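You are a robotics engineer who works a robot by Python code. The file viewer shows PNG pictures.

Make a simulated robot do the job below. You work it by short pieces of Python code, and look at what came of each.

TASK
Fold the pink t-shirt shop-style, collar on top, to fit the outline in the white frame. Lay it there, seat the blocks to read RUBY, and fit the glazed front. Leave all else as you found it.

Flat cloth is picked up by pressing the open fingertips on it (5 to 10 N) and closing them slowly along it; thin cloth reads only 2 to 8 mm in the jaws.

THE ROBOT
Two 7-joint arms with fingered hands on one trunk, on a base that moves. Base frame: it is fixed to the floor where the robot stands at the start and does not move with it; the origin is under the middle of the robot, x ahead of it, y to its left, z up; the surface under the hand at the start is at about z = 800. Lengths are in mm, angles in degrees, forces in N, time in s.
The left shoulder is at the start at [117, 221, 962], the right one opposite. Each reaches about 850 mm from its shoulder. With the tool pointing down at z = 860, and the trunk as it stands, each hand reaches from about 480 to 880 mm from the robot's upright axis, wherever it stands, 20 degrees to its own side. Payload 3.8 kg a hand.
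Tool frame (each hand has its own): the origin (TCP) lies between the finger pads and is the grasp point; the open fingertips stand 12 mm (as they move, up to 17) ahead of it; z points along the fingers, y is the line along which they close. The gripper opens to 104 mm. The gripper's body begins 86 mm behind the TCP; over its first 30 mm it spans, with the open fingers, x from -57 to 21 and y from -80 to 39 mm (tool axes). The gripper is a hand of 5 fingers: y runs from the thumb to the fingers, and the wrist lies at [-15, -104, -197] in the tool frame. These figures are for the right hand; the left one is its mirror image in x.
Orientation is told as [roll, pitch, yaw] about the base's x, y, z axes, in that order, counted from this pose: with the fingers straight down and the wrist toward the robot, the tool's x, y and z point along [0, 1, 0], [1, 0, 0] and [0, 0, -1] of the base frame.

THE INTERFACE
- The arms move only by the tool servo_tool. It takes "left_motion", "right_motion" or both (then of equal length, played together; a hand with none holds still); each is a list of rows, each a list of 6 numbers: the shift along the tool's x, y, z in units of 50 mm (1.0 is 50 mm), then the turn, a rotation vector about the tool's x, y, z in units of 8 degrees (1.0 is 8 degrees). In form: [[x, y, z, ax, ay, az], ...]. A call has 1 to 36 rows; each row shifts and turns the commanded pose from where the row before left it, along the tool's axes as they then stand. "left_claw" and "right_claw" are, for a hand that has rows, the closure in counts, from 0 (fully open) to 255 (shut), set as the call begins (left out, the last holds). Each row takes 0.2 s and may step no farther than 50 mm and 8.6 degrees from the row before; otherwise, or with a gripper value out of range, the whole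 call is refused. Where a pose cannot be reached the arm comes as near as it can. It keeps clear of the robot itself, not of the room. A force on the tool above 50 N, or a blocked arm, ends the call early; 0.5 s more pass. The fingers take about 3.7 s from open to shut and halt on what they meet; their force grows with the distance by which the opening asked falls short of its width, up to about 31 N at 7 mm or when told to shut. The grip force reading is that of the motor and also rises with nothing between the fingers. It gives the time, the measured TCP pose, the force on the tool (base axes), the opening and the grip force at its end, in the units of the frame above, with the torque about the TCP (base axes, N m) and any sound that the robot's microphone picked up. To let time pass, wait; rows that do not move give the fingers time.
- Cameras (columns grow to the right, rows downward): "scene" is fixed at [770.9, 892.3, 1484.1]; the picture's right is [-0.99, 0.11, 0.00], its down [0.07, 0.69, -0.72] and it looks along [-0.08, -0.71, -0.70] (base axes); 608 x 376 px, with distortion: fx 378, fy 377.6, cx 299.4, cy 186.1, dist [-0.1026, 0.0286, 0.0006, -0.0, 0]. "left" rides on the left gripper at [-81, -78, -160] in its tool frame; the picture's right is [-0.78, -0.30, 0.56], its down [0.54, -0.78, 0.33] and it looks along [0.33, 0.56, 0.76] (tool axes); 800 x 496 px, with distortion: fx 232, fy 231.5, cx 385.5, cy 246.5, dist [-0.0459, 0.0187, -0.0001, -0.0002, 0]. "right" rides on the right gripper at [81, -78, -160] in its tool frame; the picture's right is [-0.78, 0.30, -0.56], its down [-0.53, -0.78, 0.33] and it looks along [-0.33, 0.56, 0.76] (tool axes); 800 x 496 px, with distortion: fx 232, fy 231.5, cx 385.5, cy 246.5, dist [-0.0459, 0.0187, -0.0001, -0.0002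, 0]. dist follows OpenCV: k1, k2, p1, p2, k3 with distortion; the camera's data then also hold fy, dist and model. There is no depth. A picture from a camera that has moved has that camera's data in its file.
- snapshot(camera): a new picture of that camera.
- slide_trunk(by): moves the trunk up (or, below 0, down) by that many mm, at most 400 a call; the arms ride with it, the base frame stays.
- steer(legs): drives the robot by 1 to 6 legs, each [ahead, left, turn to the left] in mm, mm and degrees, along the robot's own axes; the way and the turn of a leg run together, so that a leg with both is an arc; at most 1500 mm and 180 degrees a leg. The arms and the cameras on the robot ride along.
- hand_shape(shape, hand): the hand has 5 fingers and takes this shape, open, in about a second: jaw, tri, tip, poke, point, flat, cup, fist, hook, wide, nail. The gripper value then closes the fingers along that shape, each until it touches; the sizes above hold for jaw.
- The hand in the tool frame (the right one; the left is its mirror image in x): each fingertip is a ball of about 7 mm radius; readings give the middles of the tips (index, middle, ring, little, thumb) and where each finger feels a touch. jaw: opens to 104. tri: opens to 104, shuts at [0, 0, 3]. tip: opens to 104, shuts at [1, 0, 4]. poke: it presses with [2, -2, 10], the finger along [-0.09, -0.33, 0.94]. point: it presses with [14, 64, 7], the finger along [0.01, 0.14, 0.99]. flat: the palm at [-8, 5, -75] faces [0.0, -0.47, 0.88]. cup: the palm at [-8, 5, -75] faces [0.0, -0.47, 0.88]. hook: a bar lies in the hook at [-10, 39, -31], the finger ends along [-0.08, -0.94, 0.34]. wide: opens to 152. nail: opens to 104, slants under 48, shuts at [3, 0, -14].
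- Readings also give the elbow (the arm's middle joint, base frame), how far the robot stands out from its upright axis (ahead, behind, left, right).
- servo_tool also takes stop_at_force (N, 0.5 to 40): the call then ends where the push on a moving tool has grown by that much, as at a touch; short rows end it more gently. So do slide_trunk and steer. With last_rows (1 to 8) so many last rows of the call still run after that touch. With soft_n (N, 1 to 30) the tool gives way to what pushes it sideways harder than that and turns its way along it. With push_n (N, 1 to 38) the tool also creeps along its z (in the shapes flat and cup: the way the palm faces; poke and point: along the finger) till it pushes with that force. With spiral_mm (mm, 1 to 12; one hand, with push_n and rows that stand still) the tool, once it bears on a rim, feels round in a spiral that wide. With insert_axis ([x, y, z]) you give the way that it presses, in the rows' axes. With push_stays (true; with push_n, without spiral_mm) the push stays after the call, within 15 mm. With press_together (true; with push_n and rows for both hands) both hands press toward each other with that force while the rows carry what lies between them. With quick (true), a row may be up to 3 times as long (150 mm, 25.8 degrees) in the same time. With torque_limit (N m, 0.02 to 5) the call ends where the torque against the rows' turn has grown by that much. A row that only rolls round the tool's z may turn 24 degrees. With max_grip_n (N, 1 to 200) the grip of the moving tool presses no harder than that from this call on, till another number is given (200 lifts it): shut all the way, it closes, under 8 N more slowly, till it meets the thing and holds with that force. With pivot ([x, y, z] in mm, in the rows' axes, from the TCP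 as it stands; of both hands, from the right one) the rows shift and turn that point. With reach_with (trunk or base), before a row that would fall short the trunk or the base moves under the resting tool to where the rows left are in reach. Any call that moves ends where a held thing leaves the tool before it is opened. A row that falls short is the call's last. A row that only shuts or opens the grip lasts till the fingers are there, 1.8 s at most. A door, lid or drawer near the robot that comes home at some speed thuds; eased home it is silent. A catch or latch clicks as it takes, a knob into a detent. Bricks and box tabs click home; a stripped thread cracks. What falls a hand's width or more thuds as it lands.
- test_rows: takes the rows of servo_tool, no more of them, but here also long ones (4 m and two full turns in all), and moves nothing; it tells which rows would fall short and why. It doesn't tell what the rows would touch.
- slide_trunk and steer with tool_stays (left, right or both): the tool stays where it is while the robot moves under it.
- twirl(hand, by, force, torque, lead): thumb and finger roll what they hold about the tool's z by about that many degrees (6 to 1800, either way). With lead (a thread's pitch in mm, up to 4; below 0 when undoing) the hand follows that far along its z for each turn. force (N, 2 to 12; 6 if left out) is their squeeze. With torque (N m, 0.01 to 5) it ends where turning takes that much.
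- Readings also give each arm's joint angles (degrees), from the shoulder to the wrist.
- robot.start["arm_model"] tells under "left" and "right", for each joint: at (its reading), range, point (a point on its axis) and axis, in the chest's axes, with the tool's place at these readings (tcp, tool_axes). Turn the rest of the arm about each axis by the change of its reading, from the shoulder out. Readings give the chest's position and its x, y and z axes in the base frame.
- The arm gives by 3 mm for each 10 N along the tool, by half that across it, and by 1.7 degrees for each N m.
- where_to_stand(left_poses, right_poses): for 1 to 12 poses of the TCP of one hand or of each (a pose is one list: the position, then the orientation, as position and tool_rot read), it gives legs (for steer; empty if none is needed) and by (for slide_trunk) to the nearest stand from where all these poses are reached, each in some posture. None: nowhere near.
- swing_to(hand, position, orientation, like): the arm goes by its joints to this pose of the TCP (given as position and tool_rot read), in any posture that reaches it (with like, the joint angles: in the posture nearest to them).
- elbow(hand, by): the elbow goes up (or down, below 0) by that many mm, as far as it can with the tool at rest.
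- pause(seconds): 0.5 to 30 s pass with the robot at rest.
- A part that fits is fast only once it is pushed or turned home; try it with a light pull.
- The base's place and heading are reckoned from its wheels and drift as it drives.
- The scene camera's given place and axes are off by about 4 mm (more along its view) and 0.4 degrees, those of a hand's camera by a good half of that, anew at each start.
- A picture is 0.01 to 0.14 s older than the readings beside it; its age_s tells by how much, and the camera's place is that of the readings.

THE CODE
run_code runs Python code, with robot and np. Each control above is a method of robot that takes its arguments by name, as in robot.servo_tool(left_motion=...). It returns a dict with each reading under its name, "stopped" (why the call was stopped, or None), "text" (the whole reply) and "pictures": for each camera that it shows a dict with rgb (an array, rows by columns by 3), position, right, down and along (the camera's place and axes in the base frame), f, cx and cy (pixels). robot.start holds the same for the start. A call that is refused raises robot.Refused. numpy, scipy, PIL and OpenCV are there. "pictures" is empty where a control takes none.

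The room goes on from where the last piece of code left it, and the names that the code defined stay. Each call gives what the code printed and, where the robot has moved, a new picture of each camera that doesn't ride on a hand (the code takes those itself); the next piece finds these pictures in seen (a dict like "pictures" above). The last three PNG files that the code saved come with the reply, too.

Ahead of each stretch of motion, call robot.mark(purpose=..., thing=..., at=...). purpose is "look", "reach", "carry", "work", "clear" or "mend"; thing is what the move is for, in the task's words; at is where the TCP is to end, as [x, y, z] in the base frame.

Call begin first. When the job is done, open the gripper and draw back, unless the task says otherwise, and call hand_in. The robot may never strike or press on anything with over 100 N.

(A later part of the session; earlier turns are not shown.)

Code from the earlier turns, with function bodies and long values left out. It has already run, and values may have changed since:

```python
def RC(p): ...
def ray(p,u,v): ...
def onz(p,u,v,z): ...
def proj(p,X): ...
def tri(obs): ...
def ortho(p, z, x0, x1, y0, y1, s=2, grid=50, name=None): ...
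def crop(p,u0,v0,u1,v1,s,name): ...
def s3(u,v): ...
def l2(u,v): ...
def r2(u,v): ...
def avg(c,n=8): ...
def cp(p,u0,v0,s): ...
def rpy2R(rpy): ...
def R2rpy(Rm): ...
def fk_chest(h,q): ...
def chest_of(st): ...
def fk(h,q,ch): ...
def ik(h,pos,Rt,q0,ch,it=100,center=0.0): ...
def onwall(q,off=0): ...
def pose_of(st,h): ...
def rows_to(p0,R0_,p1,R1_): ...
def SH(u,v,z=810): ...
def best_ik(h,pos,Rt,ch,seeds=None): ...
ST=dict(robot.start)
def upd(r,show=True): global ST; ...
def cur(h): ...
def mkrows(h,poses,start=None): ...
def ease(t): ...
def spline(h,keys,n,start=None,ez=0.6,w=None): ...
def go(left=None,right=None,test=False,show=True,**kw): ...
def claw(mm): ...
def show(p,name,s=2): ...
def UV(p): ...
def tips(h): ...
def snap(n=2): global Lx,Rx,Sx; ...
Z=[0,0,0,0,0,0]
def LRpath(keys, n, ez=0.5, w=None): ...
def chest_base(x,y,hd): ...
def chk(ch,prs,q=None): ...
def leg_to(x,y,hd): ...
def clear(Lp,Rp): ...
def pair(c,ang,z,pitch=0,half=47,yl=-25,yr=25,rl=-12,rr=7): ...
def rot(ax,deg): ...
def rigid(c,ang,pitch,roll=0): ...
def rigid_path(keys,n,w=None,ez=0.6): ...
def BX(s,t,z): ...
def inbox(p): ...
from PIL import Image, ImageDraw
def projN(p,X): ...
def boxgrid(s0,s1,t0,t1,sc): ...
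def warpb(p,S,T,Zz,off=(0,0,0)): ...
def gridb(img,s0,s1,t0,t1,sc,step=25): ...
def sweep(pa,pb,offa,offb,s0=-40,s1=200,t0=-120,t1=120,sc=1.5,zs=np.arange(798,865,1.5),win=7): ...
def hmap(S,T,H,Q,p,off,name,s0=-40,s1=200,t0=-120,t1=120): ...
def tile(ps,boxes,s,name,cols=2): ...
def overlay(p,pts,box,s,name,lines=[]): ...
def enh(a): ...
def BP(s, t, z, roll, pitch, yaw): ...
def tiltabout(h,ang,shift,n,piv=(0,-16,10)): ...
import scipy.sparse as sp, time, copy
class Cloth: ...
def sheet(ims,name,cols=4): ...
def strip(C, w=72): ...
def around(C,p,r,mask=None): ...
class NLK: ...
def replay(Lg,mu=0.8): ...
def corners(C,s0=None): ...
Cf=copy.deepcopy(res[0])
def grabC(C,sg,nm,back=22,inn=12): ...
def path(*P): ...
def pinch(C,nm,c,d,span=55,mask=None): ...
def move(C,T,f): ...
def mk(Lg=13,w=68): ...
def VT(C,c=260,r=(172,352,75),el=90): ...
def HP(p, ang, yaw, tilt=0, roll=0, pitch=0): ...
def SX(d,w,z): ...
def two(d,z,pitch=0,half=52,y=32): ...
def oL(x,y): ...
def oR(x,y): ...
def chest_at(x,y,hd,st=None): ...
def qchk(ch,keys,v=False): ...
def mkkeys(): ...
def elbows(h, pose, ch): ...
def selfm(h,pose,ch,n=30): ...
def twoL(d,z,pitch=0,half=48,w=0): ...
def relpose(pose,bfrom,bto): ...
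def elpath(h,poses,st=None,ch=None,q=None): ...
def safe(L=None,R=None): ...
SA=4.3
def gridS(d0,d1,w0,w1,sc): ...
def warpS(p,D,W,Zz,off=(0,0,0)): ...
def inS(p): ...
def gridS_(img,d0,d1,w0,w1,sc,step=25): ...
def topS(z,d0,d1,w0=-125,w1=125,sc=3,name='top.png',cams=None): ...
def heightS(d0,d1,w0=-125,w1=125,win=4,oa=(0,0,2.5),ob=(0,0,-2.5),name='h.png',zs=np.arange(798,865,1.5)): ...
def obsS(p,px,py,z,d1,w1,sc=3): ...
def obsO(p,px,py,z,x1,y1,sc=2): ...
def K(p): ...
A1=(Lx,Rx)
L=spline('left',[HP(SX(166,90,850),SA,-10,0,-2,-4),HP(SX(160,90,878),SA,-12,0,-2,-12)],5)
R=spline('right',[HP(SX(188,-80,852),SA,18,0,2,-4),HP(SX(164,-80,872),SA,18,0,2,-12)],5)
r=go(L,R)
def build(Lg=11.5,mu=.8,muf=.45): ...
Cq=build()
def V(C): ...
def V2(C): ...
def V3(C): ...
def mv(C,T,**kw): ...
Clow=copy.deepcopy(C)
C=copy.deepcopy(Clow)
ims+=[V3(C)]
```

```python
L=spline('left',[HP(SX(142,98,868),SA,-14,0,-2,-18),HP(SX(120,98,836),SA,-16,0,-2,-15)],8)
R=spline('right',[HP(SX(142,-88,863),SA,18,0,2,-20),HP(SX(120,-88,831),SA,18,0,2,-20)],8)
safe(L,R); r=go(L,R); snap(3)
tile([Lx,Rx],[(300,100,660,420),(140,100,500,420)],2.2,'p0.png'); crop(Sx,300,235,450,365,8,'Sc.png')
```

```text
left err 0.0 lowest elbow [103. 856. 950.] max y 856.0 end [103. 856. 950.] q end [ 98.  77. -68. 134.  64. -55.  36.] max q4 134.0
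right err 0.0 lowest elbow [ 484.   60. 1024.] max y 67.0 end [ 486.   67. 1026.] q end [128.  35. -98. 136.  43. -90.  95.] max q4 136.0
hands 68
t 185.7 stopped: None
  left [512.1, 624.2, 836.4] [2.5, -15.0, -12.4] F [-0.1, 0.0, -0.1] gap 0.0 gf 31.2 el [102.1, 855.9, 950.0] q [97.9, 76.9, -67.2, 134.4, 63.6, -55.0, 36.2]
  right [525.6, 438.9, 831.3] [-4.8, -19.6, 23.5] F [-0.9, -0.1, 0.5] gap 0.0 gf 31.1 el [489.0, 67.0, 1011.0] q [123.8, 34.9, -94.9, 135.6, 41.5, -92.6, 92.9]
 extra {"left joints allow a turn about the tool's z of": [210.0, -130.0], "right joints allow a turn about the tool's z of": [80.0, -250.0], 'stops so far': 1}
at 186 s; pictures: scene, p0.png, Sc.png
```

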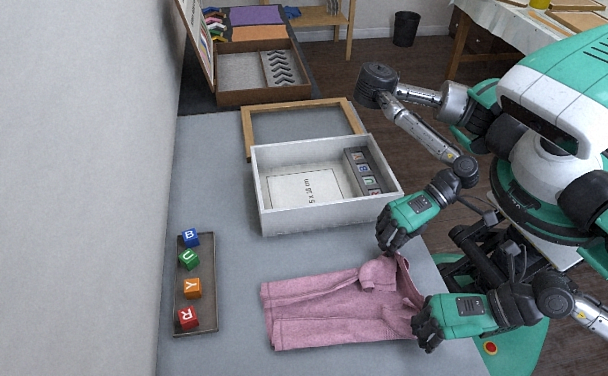

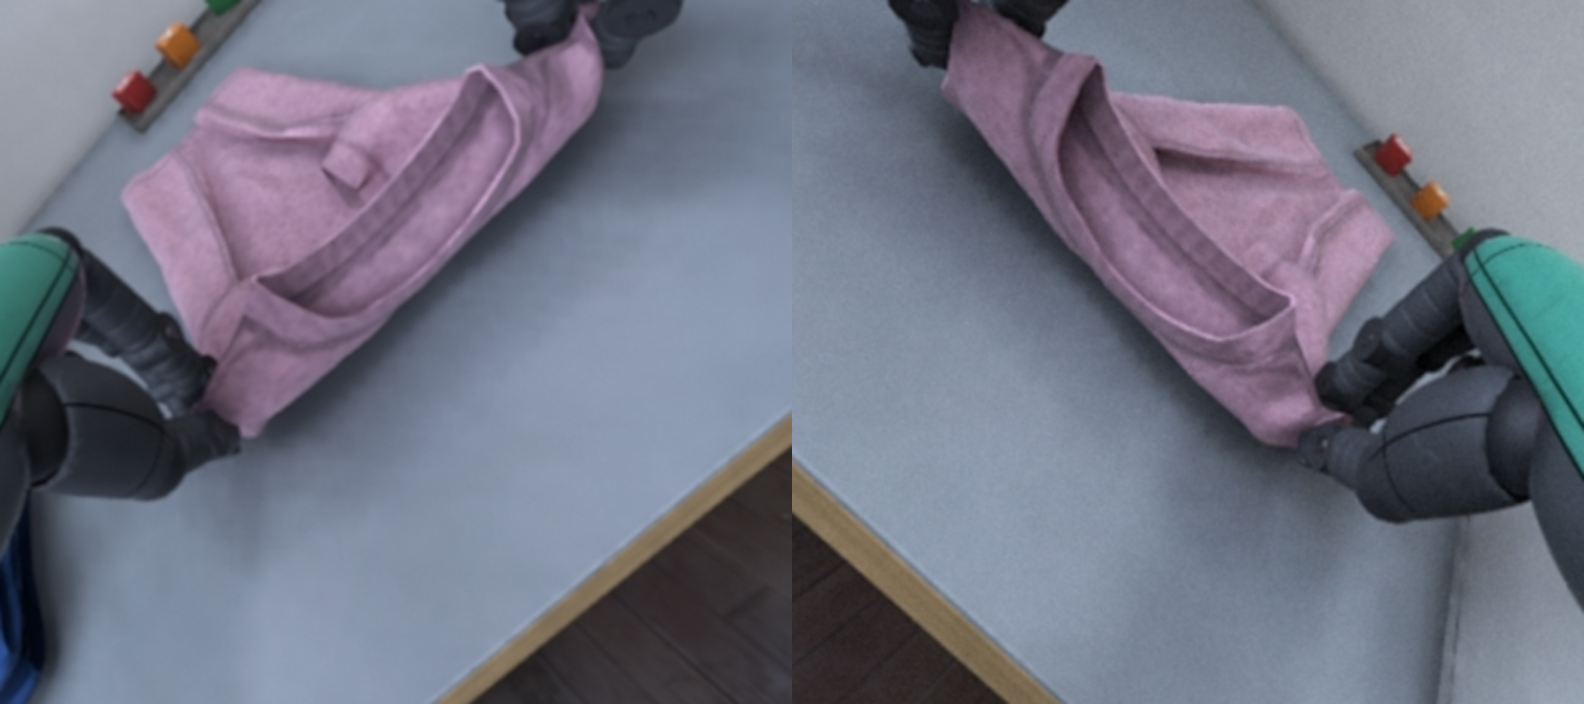

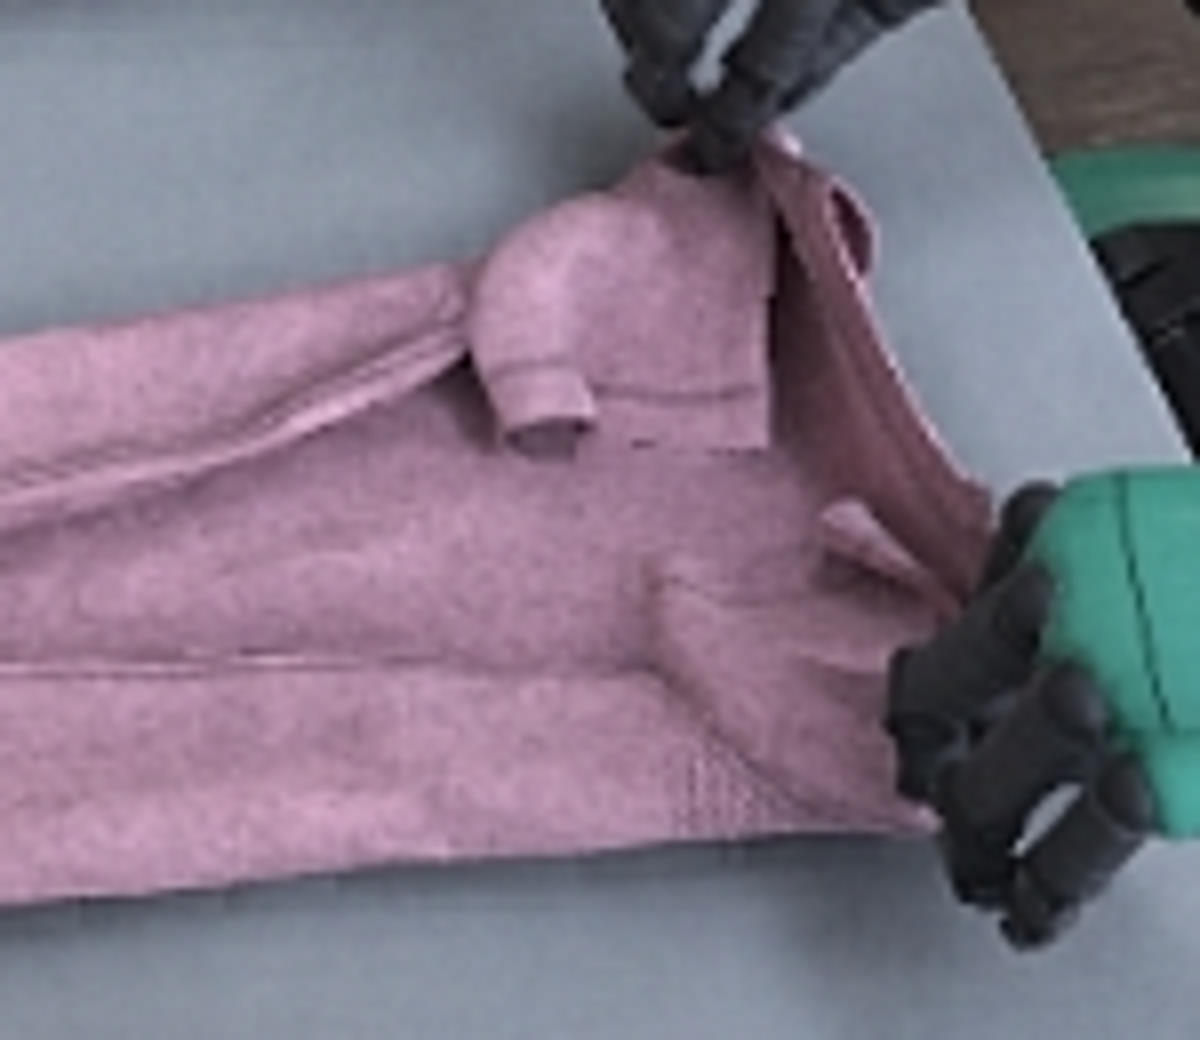

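```python
D,W=gridS(70,440,-130,130,2.6)
Image.fromarray(gridS_(warpS(Sx,D,W,808,(4,-7,0)),70,440,-130,130,2.6)).save('top.png')
def state(Lg=11,mu=.8,muf=.45):
    C=Cloth(Lg=Lg,mu=mu,muf=muf); C.K=NLK(C,Lg)
    # face-down, fold lines from 72 at the hem to 112 at the shoulder
    for i,(a,t) in enumerate(C.m):
        sg=np.sign(t); p=np.array([a,abs(t)]); A=np.array([0,66.]); B=np.array([318,112.]); u=(B-A)/np.linalg.norm(B-A); n=np.array([-u[1],u[0]])
        s_,q=(p-A)@u,(p-A)@n; r=4
        if q<=0: z=2
        elif q<np.pi*r: z=2+r-r*np.cos(q/r); q=r*np.sin(q/r)
        else: z=2+2*r; q=-(q-np.pi*r)
        P=A+s_*u+q*n; C.x[i]=(405-P[0],sg*P[1],z)
    C.run(.5)
    for nm,sg in (('L',1),('R',-1)):
        ids=np.where((np.abs(C.m[:,0]-306)<8)&(np.abs(C.m[:,1]*sg-122)<14))[0]; C.pin(nm,ids,.6)
    mv(C,.8,L=([(108,100,30),(120,93,28)],([0,1,0],140)),R=([(108,-100,30),(120,-93,28)],([0,1,0],140))); C.run(.2)
    return C
Cm=state(); print(Cm.ext())
def width(C):
    o=[]
    for a0,a1 in ((290,360),(200,290),(100,200),(0,100)):
        k=(C.m[:,0]>=a0)&(C.m[:,0]<a1); o.append((int(C.x[k,1].min()),int(C.x[k,1].max())))
    return o,int(C.x[:,2].max())
print(width(Cm))
V=lambda C:C.view(c=(235,0,0),sc=1,rect=(60,410,70))
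ims=[V(Cm)]
trials={'a':[(120,-60,60),(112,-15,50),(105,-17,20)],
        'b':[(125,-55,85),(125,20,95),(118,15,55),(105,-17,20)],
        'c':[(160,-60,90),(185,0,115),(165,25,85),(125,5,45),(105,-17,20)]}
for k,P in trials.items():
    C=copy.deepcopy(Cm); mv(C,1.6,R=(P,None)); ims.append(V(C)); del C.pins['R']; C.run(.4); ims.append(V(C)); print(k,width(C))
sheet(ims,'sim.png')
```

```text
[[61.0, 405.0], [-109.0, 109.0], [2.0, 39.0]]
([(-96, 96), (-109, 109), (-97, 97), (-85, 85)], 39)
a ([(-106, 96), (-105, 109), (-91, 98), (-84, 85)], 39)
b ([(-66, 96), (-73, 109), (-73, 98), (-74, 85)], 39)
c ([(-54, 96), (-84, 108), (-85, 97), (-85, 85)], 39)
at 186 s; pictures: top.png, sim.png
```

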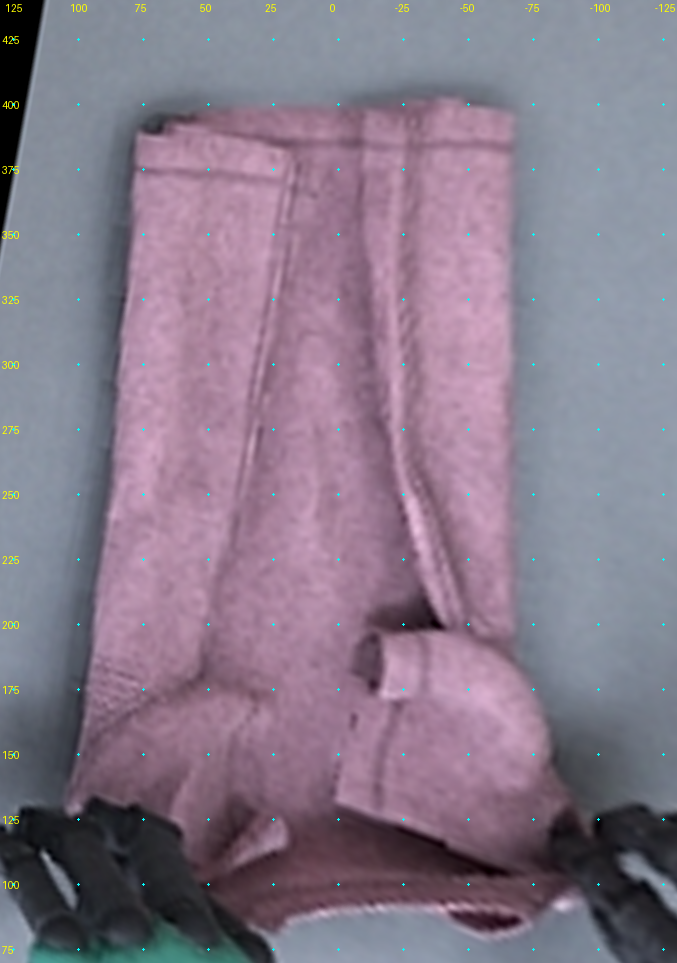

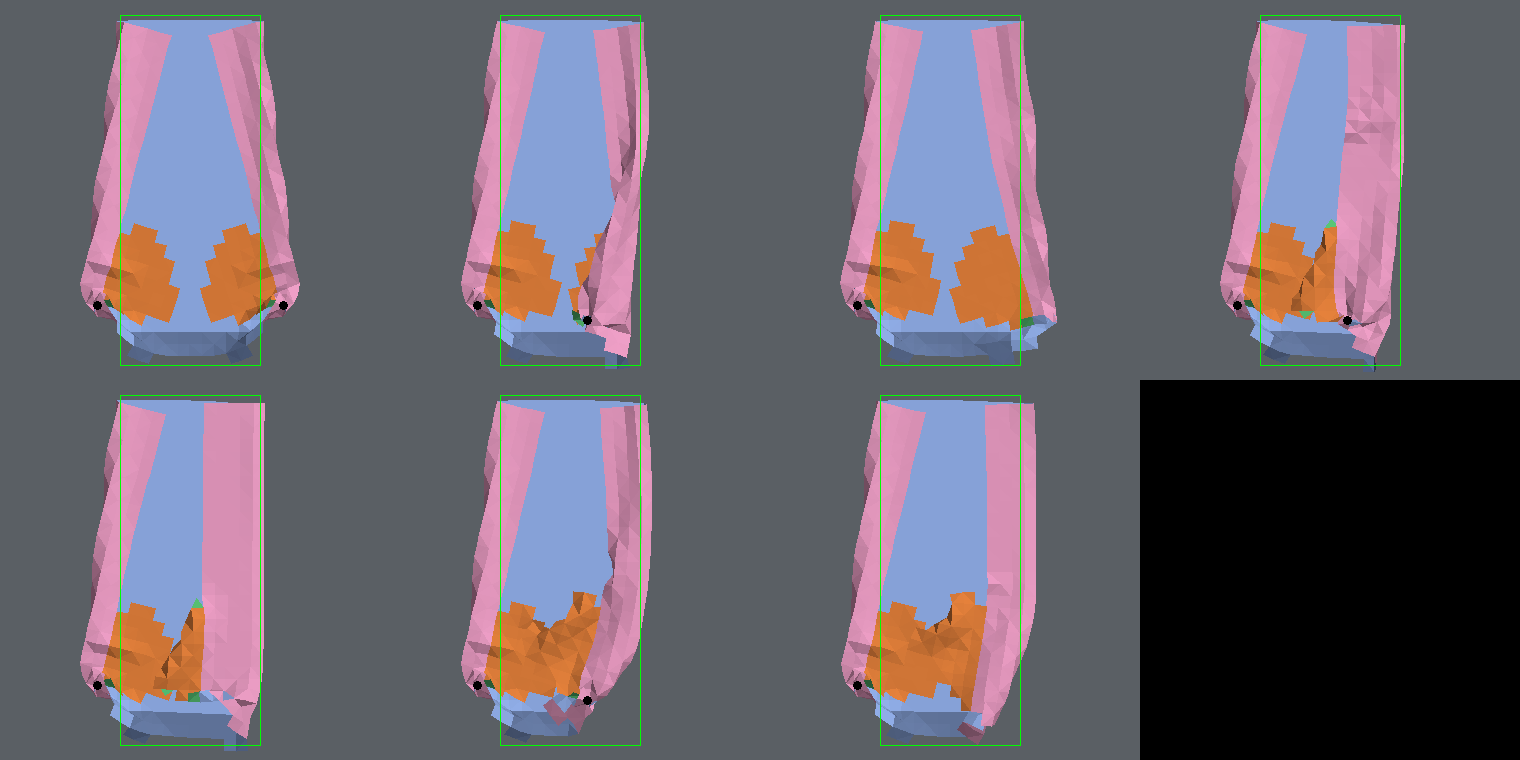

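```python
def both(C,H,ov,fin=17,H2=None,ov2=None,anchor=False):
    C=copy.deepcopy(C); H2=H2 or H; ov2=ov if ov2 is None else ov2
    mv(C,1.6,R=([(125,-55,H*.9),(125,ov,H),(118,ov-5,H*.58),(105,-fin,20)],None)); del C.pins['R']; C.run(.3); w1=width(C)[0][:2]
    if anchor: C.pin('A',around(C,(125,-52),9))
    mv(C,1.6,L=([(125,55,H2*.9),(125,-ov2,H2),(118,5-ov2,H2*.58),(105,fin,24)],None)); C.pins={}; C.run(.5)
    print(H,ov,H2,ov2,anchor,w1,width(C)); return C
ims=[]; t0=time.time()
for a in [dict(H=95,ov=20),dict(H=105,ov=30),dict(H=85,ov=35),dict(H=95,ov=20,anchor=True)]:
    ims.append(V(both(Cm,**a)))
Cm2=state(13,.5,.35)
for a in [dict(H=95,ov=20),dict(H=105,ov=30),dict(H=85,ov=35),dict(H=100,ov=30,anchor=True)]:
    ims.append(V(both(Cm2,**a)))
sheet(ims,'sim.png'); print(time.time()-t0)
```

```text
95 20 95 20 False [(-66, 96), (-73, 109)] ([(-72, 74), (-73, 76), (-73, 74), (-73, 73)], 36)
105 30 105 30 False [(-42, 96), (-62, 108)] ([(-106, 65), (-99, 68), (-83, 73), (-76, 73)], 25)
85 35 85 35 False [(-56, 96), (-68, 109)] ([(-69, 69), (-73, 73), (-73, 73), (-73, 74)], 35)
95 20 95 20 True [(-66, 96), (-73, 109)] ([(-69, 74), (-73, 78), (-73, 77), (-73, 75)], 32)
95 20 95 20 False [(-63, 96), (-64, 109)] ([(-72, 62), (-72, 65), (-69, 65), (-62, 65)], 39)
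105 30 105 30 False [(-60, 96), (-61, 109)] ([(-73, 75), (-73, 80), (-70, 77), (-61, 73)], 34)
85 35 85 35 False [(-65, 96), (-65, 109)] ([(-72, 74), (-72, 75), (-70, 73), (-61, 72)], 32)
100 30 100 30 True [(-60, 96), (-61, 109)] ([(-70, 77), (-70, 79), (-63, 75), (-61, 73)], 29)
50.413973569869995
at 186 s; pictures: sim.png
```

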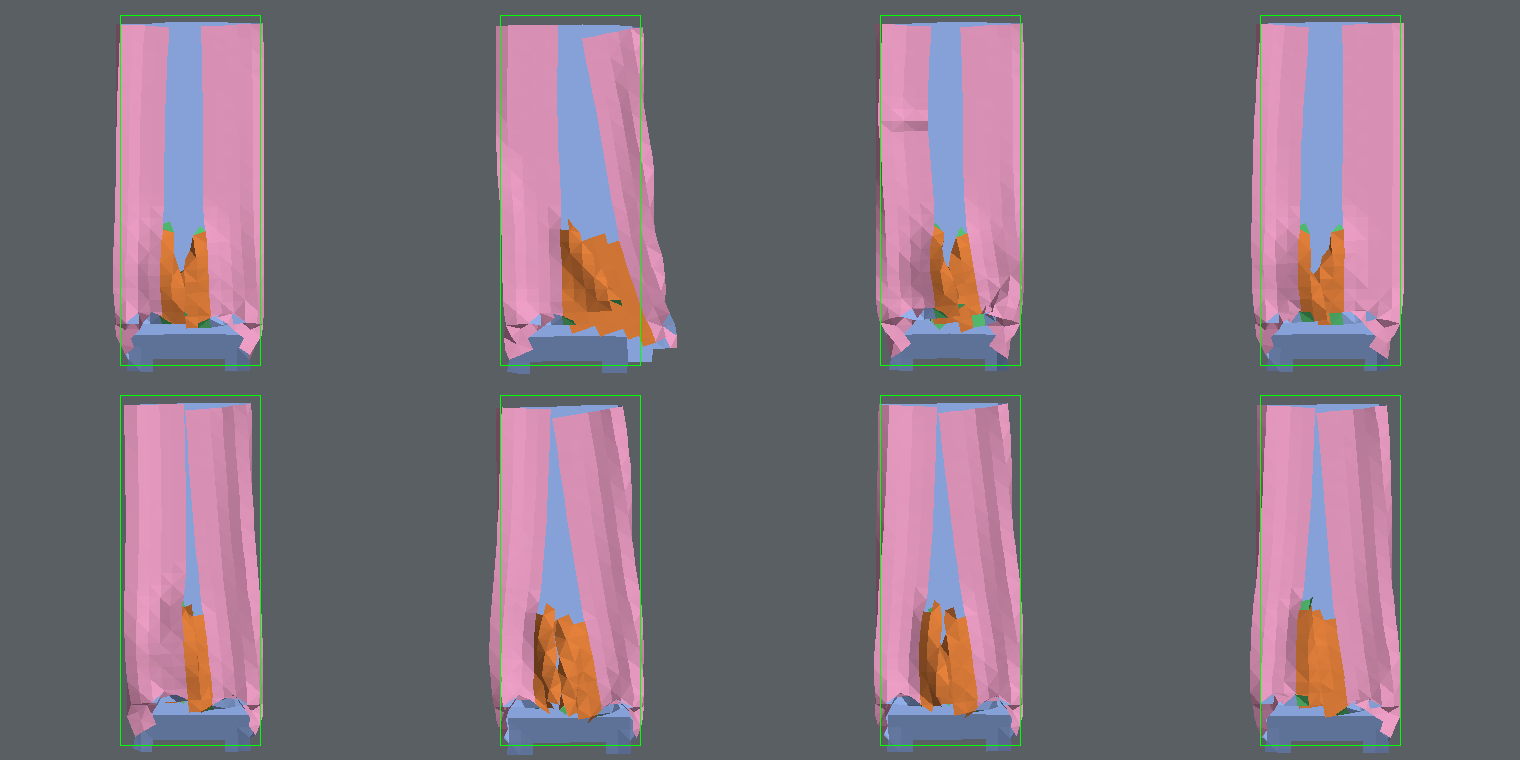

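```python
robot.mark(purpose='mend',thing='pink t-shirt',at=SX(108,-12,825).round().tolist())
L=spline('left',[HP(SX(121,99,830),SA,-35,0,-20,-8)],5); L+=[L[-1]]*4
R=spline('right',[HP(SX(124,-72,865),SA,22,0,6,-15),HP(SX(126,-30,888),SA,28,0,12,-10),HP(SX(126,32,886),SA,32,0,16,-8)],9)
safe(L,R); print(clear(L,R))
assert min(clear(L,R))>=45
r=go(L,R); snap(3)
tile([Lx,Rx],[(300,100,660,420),(140,100,500,420)],2.2,'p0.png'); crop(Sx,260,225,450,365,6,'Sc.png')
```

```text
left err 0.0 lowest elbow [ 94. 855. 944.] max y 856.0 end [ 94. 855. 944.] q end [ 92.  78. -65. 118. 111. -44. -13.] max q4 133.0
right err 0.0 lowest elbow [501. 126. 943.] max y 126.0 end [501. 126. 943.] q end [106.  23. -71. 117.  47. -81.  71.] max q4 135.0
hands 61
[101, 122, 137, 125, 110, 93, 78, 67, 61]
t 187.8 stopped: None
  left [513.0, 625.9, 829.6] [-11.8, -18.1, -30.1] F [-0.1, 0.0, -0.2] gap 0.0 gf 30.7 el [92.1, 856.1, 944.0] q [92.0, 78.6, -65.2, 118.6, 110.8, -43.4, -13.0]
  right [523.5, 559.1, 886.4] [9.4, -15.4, 36.2] F [-1.2, -0.1, 1.3] gap 0.0 gf 31.3 el [496.0, 110.0, 1011.9] q [122.3, 26.4, -84.8, 116.7, 54.2, -70.4, 79.6]
 extra {"left joints allow a turn about the tool's z of": [170.0, -170.0], "right joints allow a turn about the tool's z of": [120.0, -210.0], 'stops so far': 1}
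at 188 s; pictures: scene, p0.png, Sc.png
```

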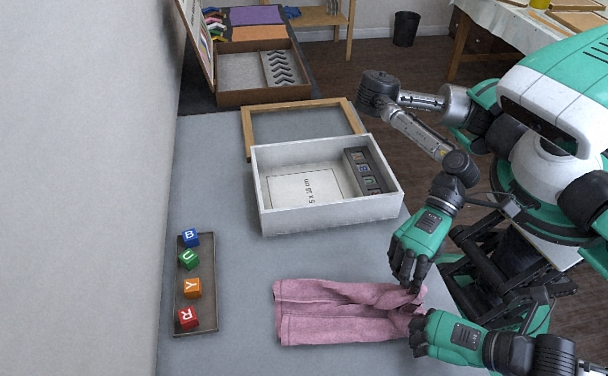

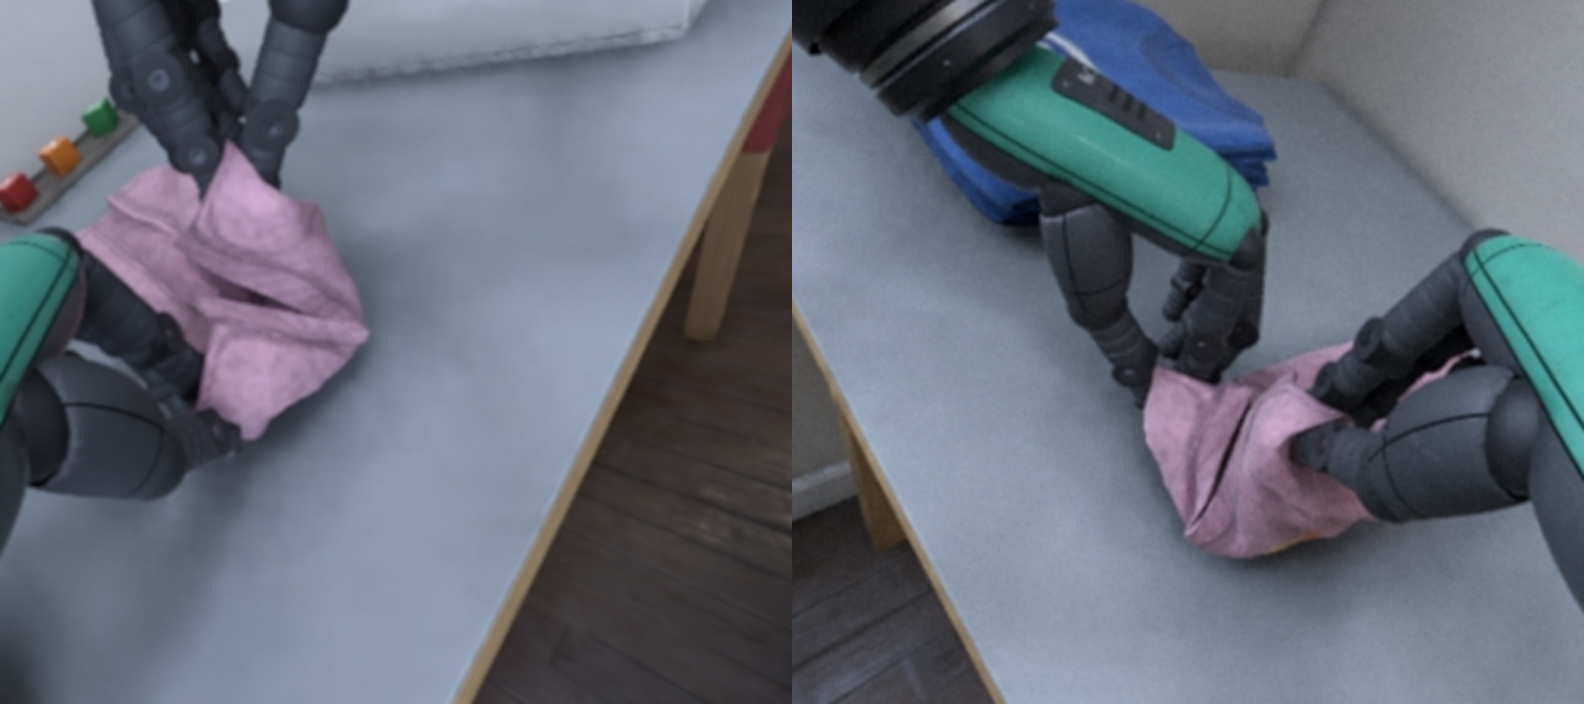

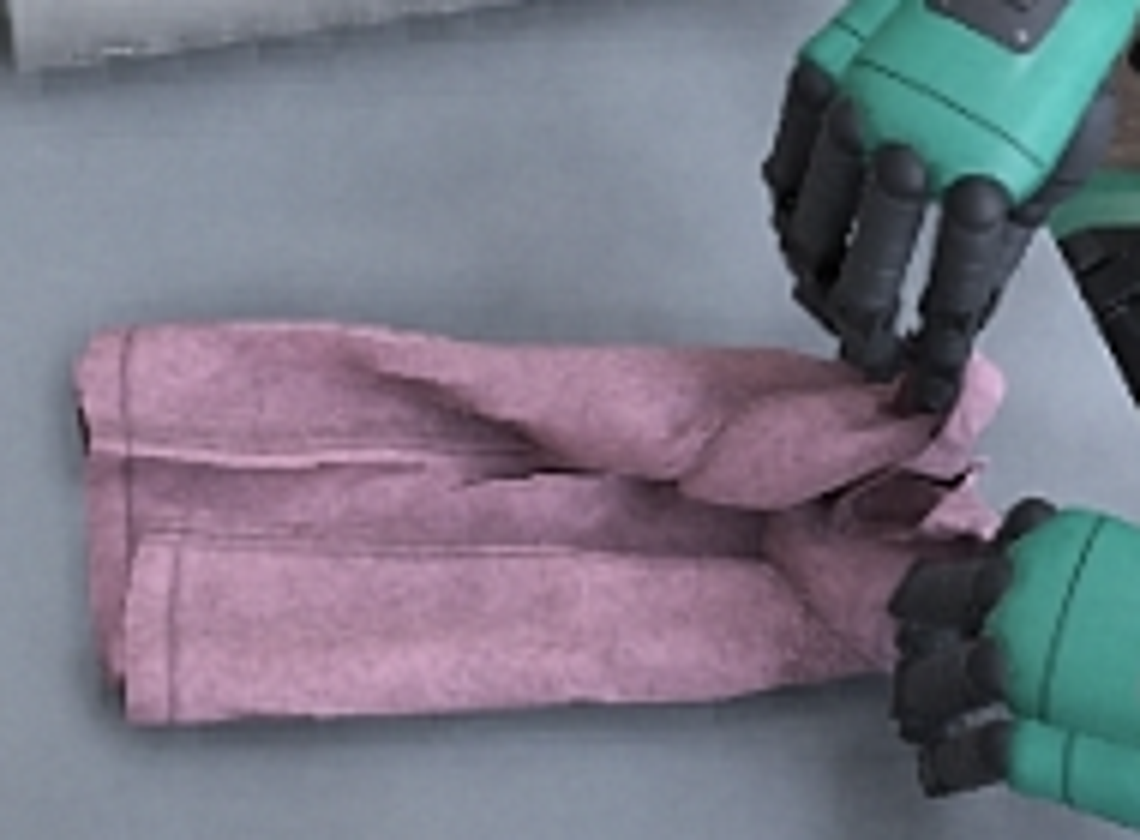

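```python
def ok(L=None,R=None,zmin=960):
    safe(L,R); good=True
    if R:
        E,Qs,e=elpath('right',R); near=(E[:,0]>400)&(E[:,1]>10)&(E[:,1]<420); good&=e<3 and (not near.any() or E[near,2].min()>=zmin)
    if L:
        E,Qs,e=elpath('left',L); good&=e<3 and E[:,1].max()<885
    if L and R: good&=min(clear(L,R))>=42
    if not good: print('NOT OK')
    return good
L=spline('left',[HP(SX(118,102,838),SA,-12,0,-4,-15)],7)
R=spline('right',[HP(SX(124,-30,880),SA,24,0,10,-10),HP(SX(119,-92,835),SA,16,0,4,-15)],7)
if ok(L,R):
    r=go(L,R)
    b=ST['robot x, y, heading']; ch=chest_at(b[0]-85*np.cos(np.radians(b[2])),b[1]-85*np.sin(np.radians(b[2])),b[2])
    tl,tr=HP(SX(95,103,828),SA,-12,0,-4,-50),HP(SX(95,-93,823),SA,16,0,4,-50)
    for h,t_ in (('left',tl),('right',tr)):
        E,Qs,e=elpath(h,[cur(h)]+spline(h,[t_],7),ch=ch); print(h,e,E[-1].round(),Qs[-1].round())
    print(clear([tl],[tr]))
    snap(2); tile([Lx,Rx],[(300,100,660,420),(140,100,500,420)],2.2,'p0.png'); crop(Sx,260,225,450,365,6,'Sc.png')
```

```text
left err 0.0 lowest elbow [ 90. 856. 947.] max y 856.0 end [ 95. 856. 954.] q end [100.  79. -70. 135.  63. -54.  41.] max q4 135.0
right err 0.0 lowest elbow [ 495.  103. 1015.] max y 103.0 end [ 481.   53. 1029.] q end [129.  38. -97. 135.  49. -87.  96.] max q4 135.0
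hands 68
t 189.8 stopped: None
  left [510.3, 627.9, 838.2] [-1.0, -15.3, -8.4] F [0.0, -0.4, -0.2] gap 0.0 gf 31.3 el [95.1, 855.9, 952.8] q [100.7, 78.6, -69.7, 134.7, 64.4, -53.9, 40.2]
  right [525.3, 434.9, 834.1] [0.0, -15.2, 20.7] F [-0.8, 0.5, 0.6] gap 0.0 gf 31.1 el [485.0, 51.8, 1010.9] q [124.4, 38.0, -92.6, 135.1, 47.9, -89.3, 93.5]
 extra {"left joints allow a turn about the tool's z of": [210.0, -130.0], "right joints allow a turn about the tool's z of": [80.0, -250.0], 'stops so far': 1}
left 3.8187410496838316e-05 [ -7. 830. 922.] [ 72.  81. -65. 133. -20. -30.  91.]
right 5.224668838284435e-05 [415.  62. 953.] [ 113.   31. -107.  131.   -6.  -99.   94.]
[99]
at 190 s; pictures: scene, p0.png, Sc.png
```

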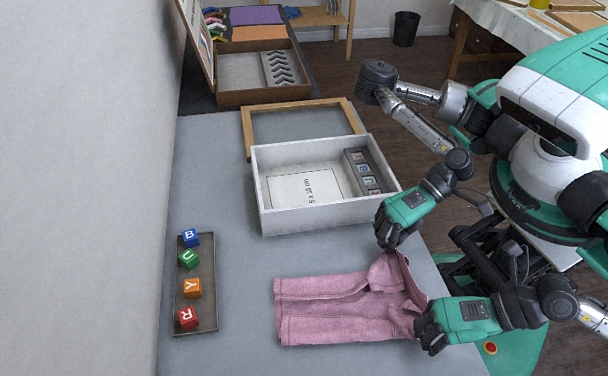

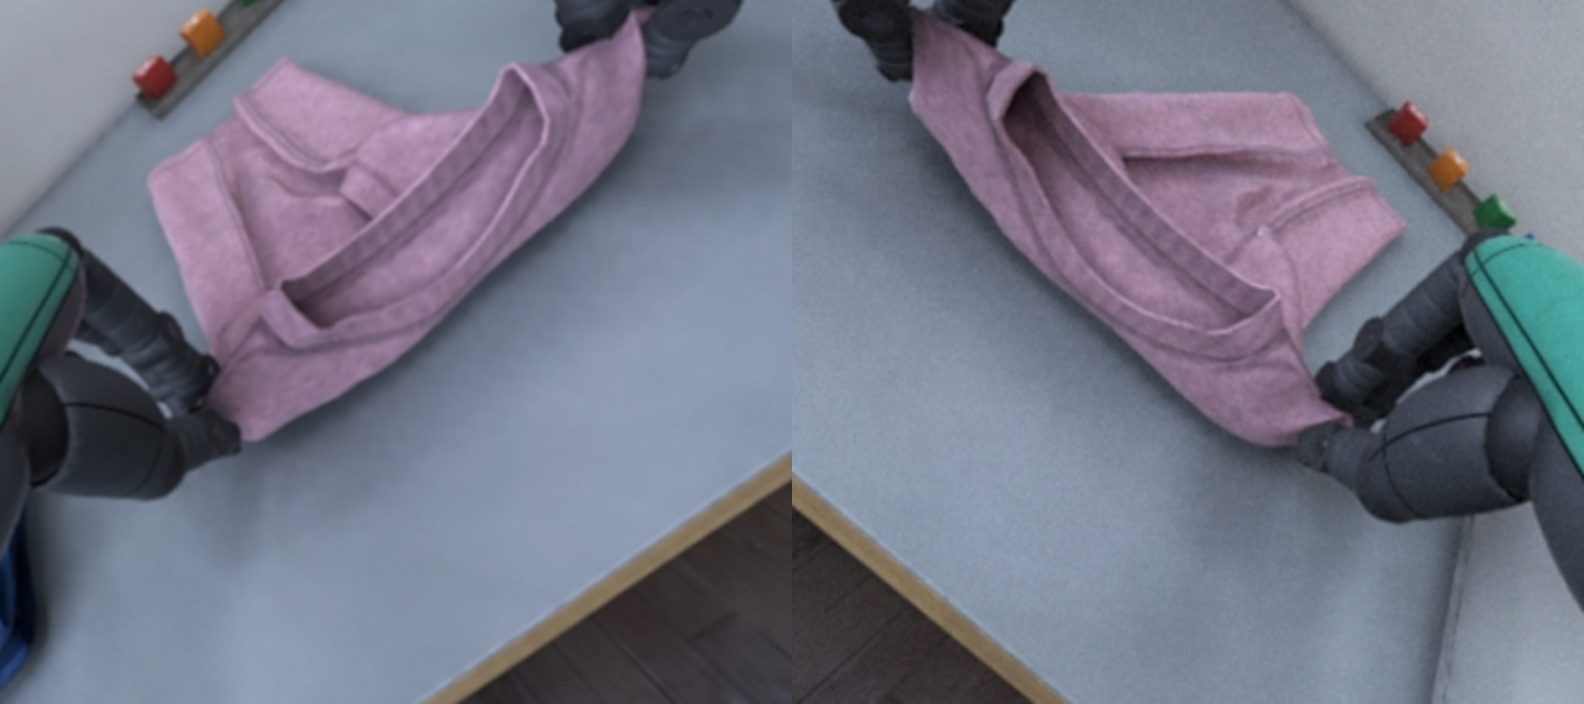

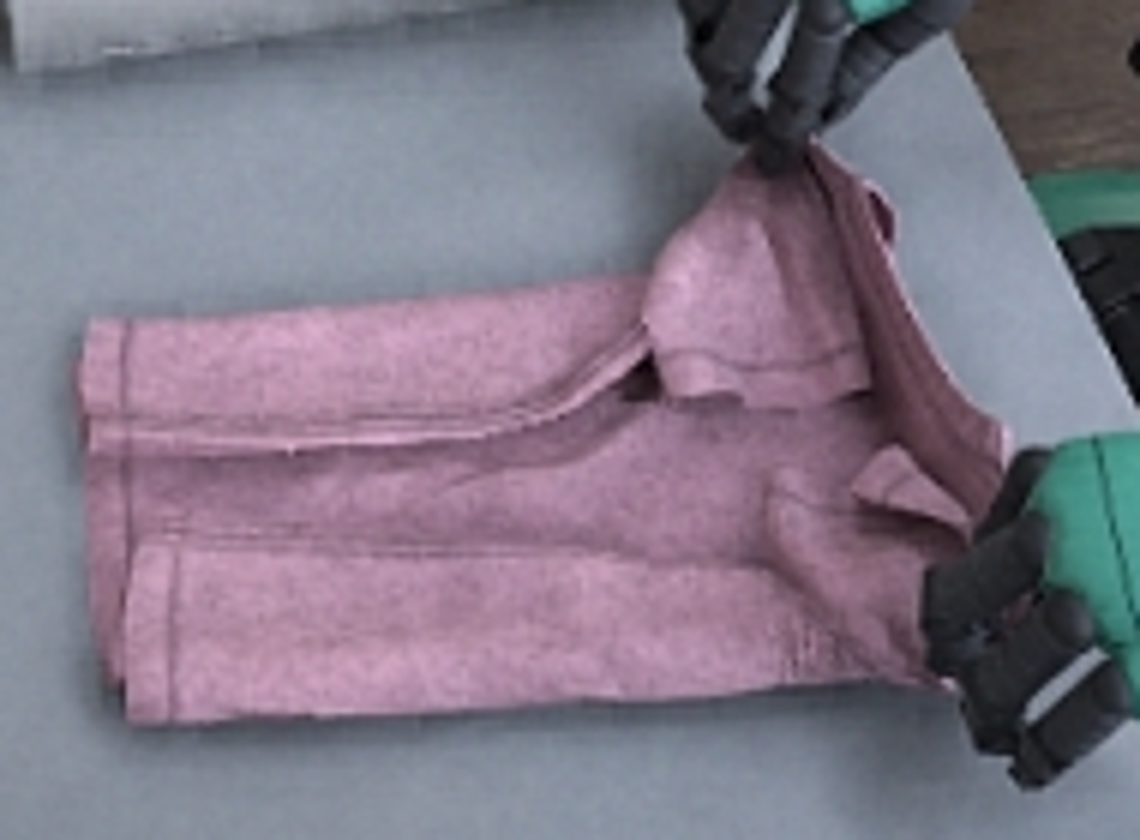

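```python
robot.mark(purpose='clear',thing='pink t-shirt',at=SX(110,120,890).round().tolist())
L=spline('left',[HP(SX(102,104,824),SA,-12,0,-2,-18)],3); R=spline('right',[HP(SX(102,-94,819),SA,16,0,2,-20)],3)
if ok(L,R):
    r=go(L,R)
    L=[L[-1]]*3+spline('left',[HP(SX(102,112,850),SA,-12,0,-2,-12),HP(SX(115,118,900),SA,-12,0,-2,-3)],6,start=L[-1])
    R=[R[-1]]*3+spline('right',[HP(SX(102,-102,845),SA,16,0,2,-12),HP(SX(115,-105,895),SA,16,0,2,-3)],6,start=R[-1])
    r=go(L,R,left_claw=claw(40),right_claw=claw(40)); snap(4)
    topS(812,-10,260); crop(Sx,260,225,460,365,6,'Sc.png')
```

```text
left err 0.0 lowest elbow [ 89. 856. 953.] max y 856.0 end [ 73. 856. 954.] q end [ 98.  83. -71. 141.  55. -51.  45.] max q4 141.0
right err 0.0 lowest elbow [ 485.   57. 1015.] max y 73.0 end [ 486.   73. 1030.] q end [ 129.   33. -101.  139.   43.  -93.  101.] max q4 139.0
hands 90
t 191.3 stopped: None
  left [493.8, 628.4, 824.6] [2.1, -18.0, -8.5] F [-0.1, -0.7, 0.2] gap 0.0 gf 31.1 el [73.2, 856.0, 953.9] q [97.9, 83.0, -70.9, 140.7, 55.2, -51.6, 45.2]
  right [509.2, 430.6, 819.9] [-3.9, -19.7, 21.5] F [-0.7, 0.3, 0.7] gap 0.0 gf 30.0 el [490.0, 70.0, 1009.1] q [123.9, 34.4, -96.5, 139.0, 40.7, -95.6, 97.9]
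 extra {"left joints allow a turn about the tool's z of": [210.0, -120.0], "right joints allow a turn about the tool's z of": [70.0, -260.0], 'stops so far': 1}
t 193.8 stopped: None
  left [505.5, 644.6, 899.7] [-1.4, -3.1, -7.4] F [-0.3, -0.3, -0.2] gap 41.2 gf 0.0 el [142.1, 850.9, 967.9] q [109.3, 69.0, -62.8, 122.5, 82.9, -75.9, 31.6]
  right [522.3, 422.0, 894.8] [1.0, -3.8, 20.3] F [-0.9, 0.2, 0.3] gap 41.9 gf 0.1 el [477.0, 44.1, 1034.1] q [128.7, 39.3, -81.8, 126.5, 70.9, -91.2, 82.1]
 extra {"left joints allow a turn about the tool's z of": [180.0, -160.0], "right joints allow a turn about the tool's z of": [130.0, -230.0], 'stops so far': 1}
at 194 s; pictures: scene, top.png, Sc.png
```

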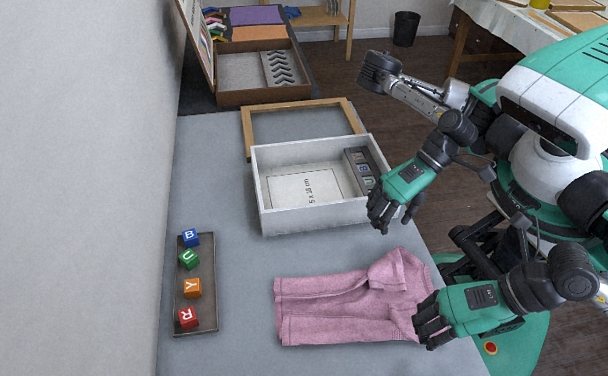

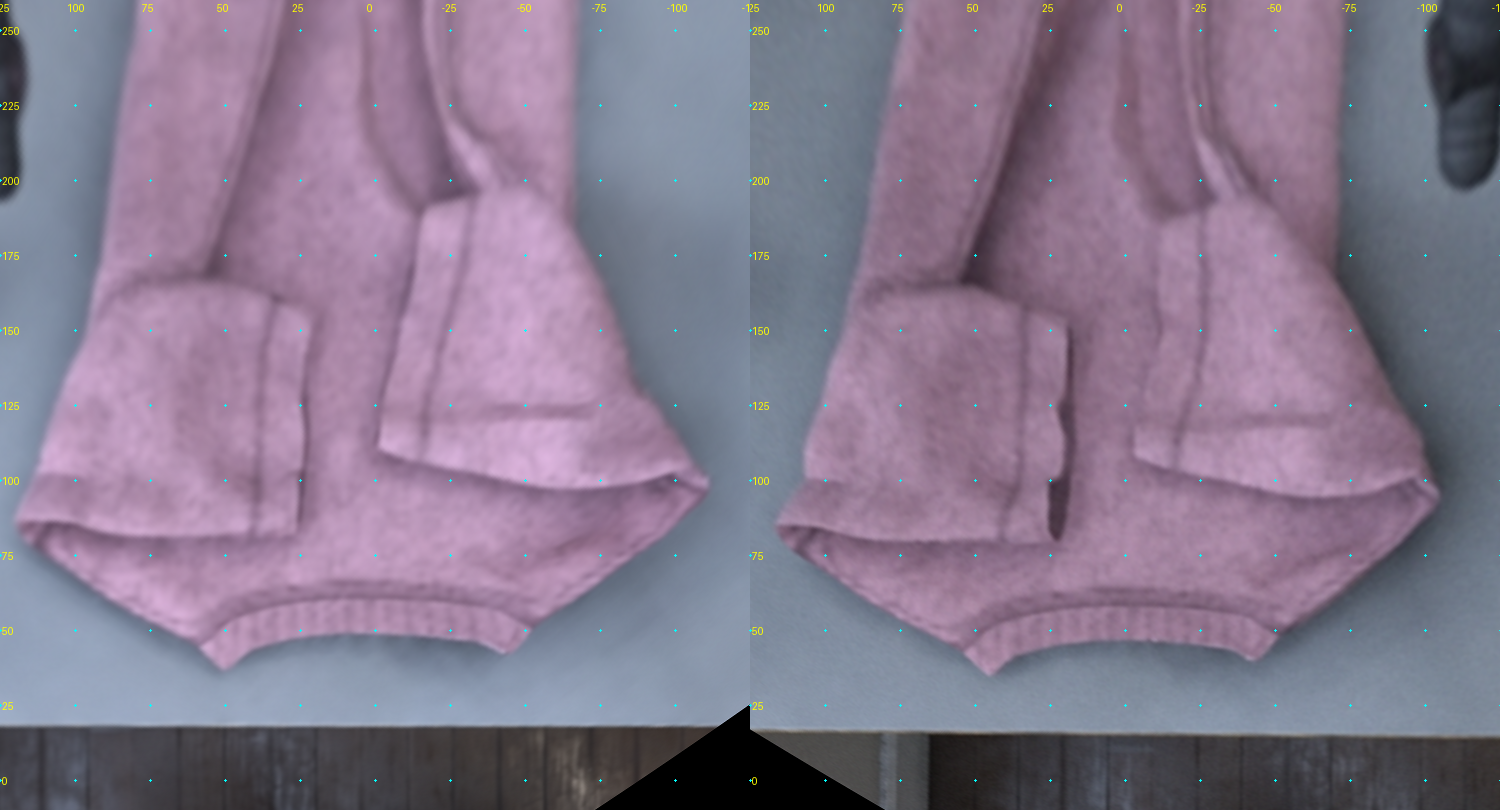

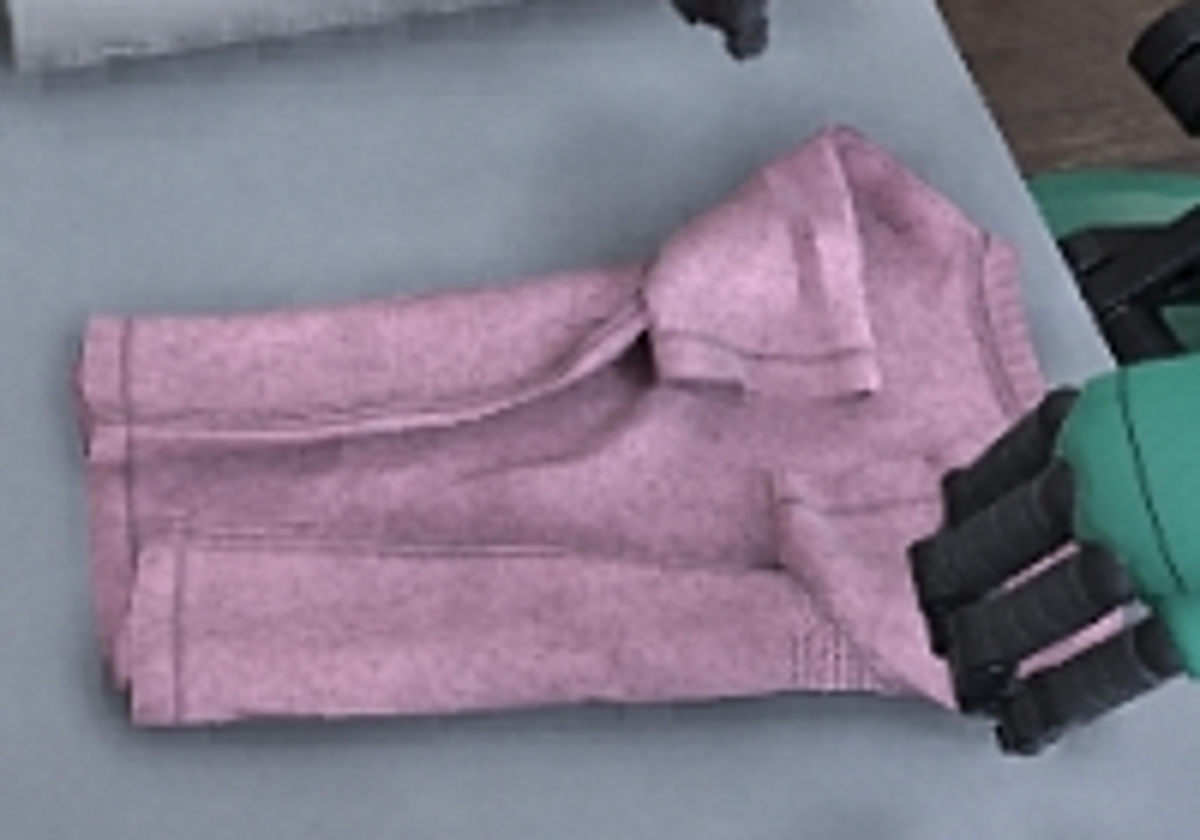

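```python
Hf=heightS(20,260,win=4,oa=(-1,0,2.5),ob=(1,0,-2.5))
for d in range(200,39,-10): print(d,[int(Hf(d,w))-800 for w in range(110,-111,-15)])
tile([Lx,Rx],[(420,120,700,400),(80,120,360,400)],3,'p0.png')
D,W=gridS(20,400,-130,130,2.6)
Image.fromarray(gridS_(warpS(Sx,D,W,808,(4,-7,0)),20,400,-130,130,2.6)).save('top.png')
```

```text
200 [23, 8, 11, 13, 8, 13, 58, 7, 7, 7, 22, 64, -1, 22, 10]
190 [4, 8, 11, 14, 8, -2, 59, 50, 13, 19, 23, 64, 59, 31, 16]
180 [10, 10, 11, 14, 8, 1, 62, 8, 44, 22, 25, 55, 62, 41, 35]
170 [10, 11, 13, -1, 10, 20, 5, 58, 16, 19, 26, 32, 16, 19, -2]
160 [10, 13, 17, 13, 16, 13, 10, 2, 14, 11, 43, 34, 17, 11, 55]
150 [7, 13, 20, 20, 20, 8, 8, 4, 4, 4, 14, 26, 16, 10, 4]
140 [8, 13, 20, 14, 37, 5, 4, 20, 7, 2, 4, 17, 17, 8, 5]
130 [7, 13, 40, 16, 52, 5, 4, 44, 35, 2, 10, 17, 59, -1, 10]
120 [8, 13, 17, 16, 10, 7, 5, 52, 37, 29, 1, 34, 58, 16, 11]
110 [8, 13, 13, 32, 10, 5, 4, 47, 35, 11, 56, 13, 14, -2, 17]
100 [5, 20, 13, 29, 13, 10, 38, 44, 38, 28, 29, 23, 31, -2, 26]
90 [19, 23, 14, 14, 14, 13, 11, 28, 37, 44, 41, 44, 7, 5, 11]
80 [8, 32, 38, 1, -2, 43, 7, 1, 50, 52, 52, 31, -2, 8, 13]
70 [10, 14, 49, 64, 17, -2, 11, 41, 23, 58, 16, -2, 4, 7, 8]
60 [7, 14, 17, 19, -2, 8, 13, 16, 56, 34, 43, 10, 2, 4, 53]
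50 [2, 14, 16, 19, -2, 59, 17, 40, 64, 49, 25, 7, 2, 47, 4]
40 [44, 47, 10, 17, 11, -2, -2, -2, 4, 46, 59, 7, 44, -2, -2]
at 194 s; pictures: h.png, p0.png, top.png
```

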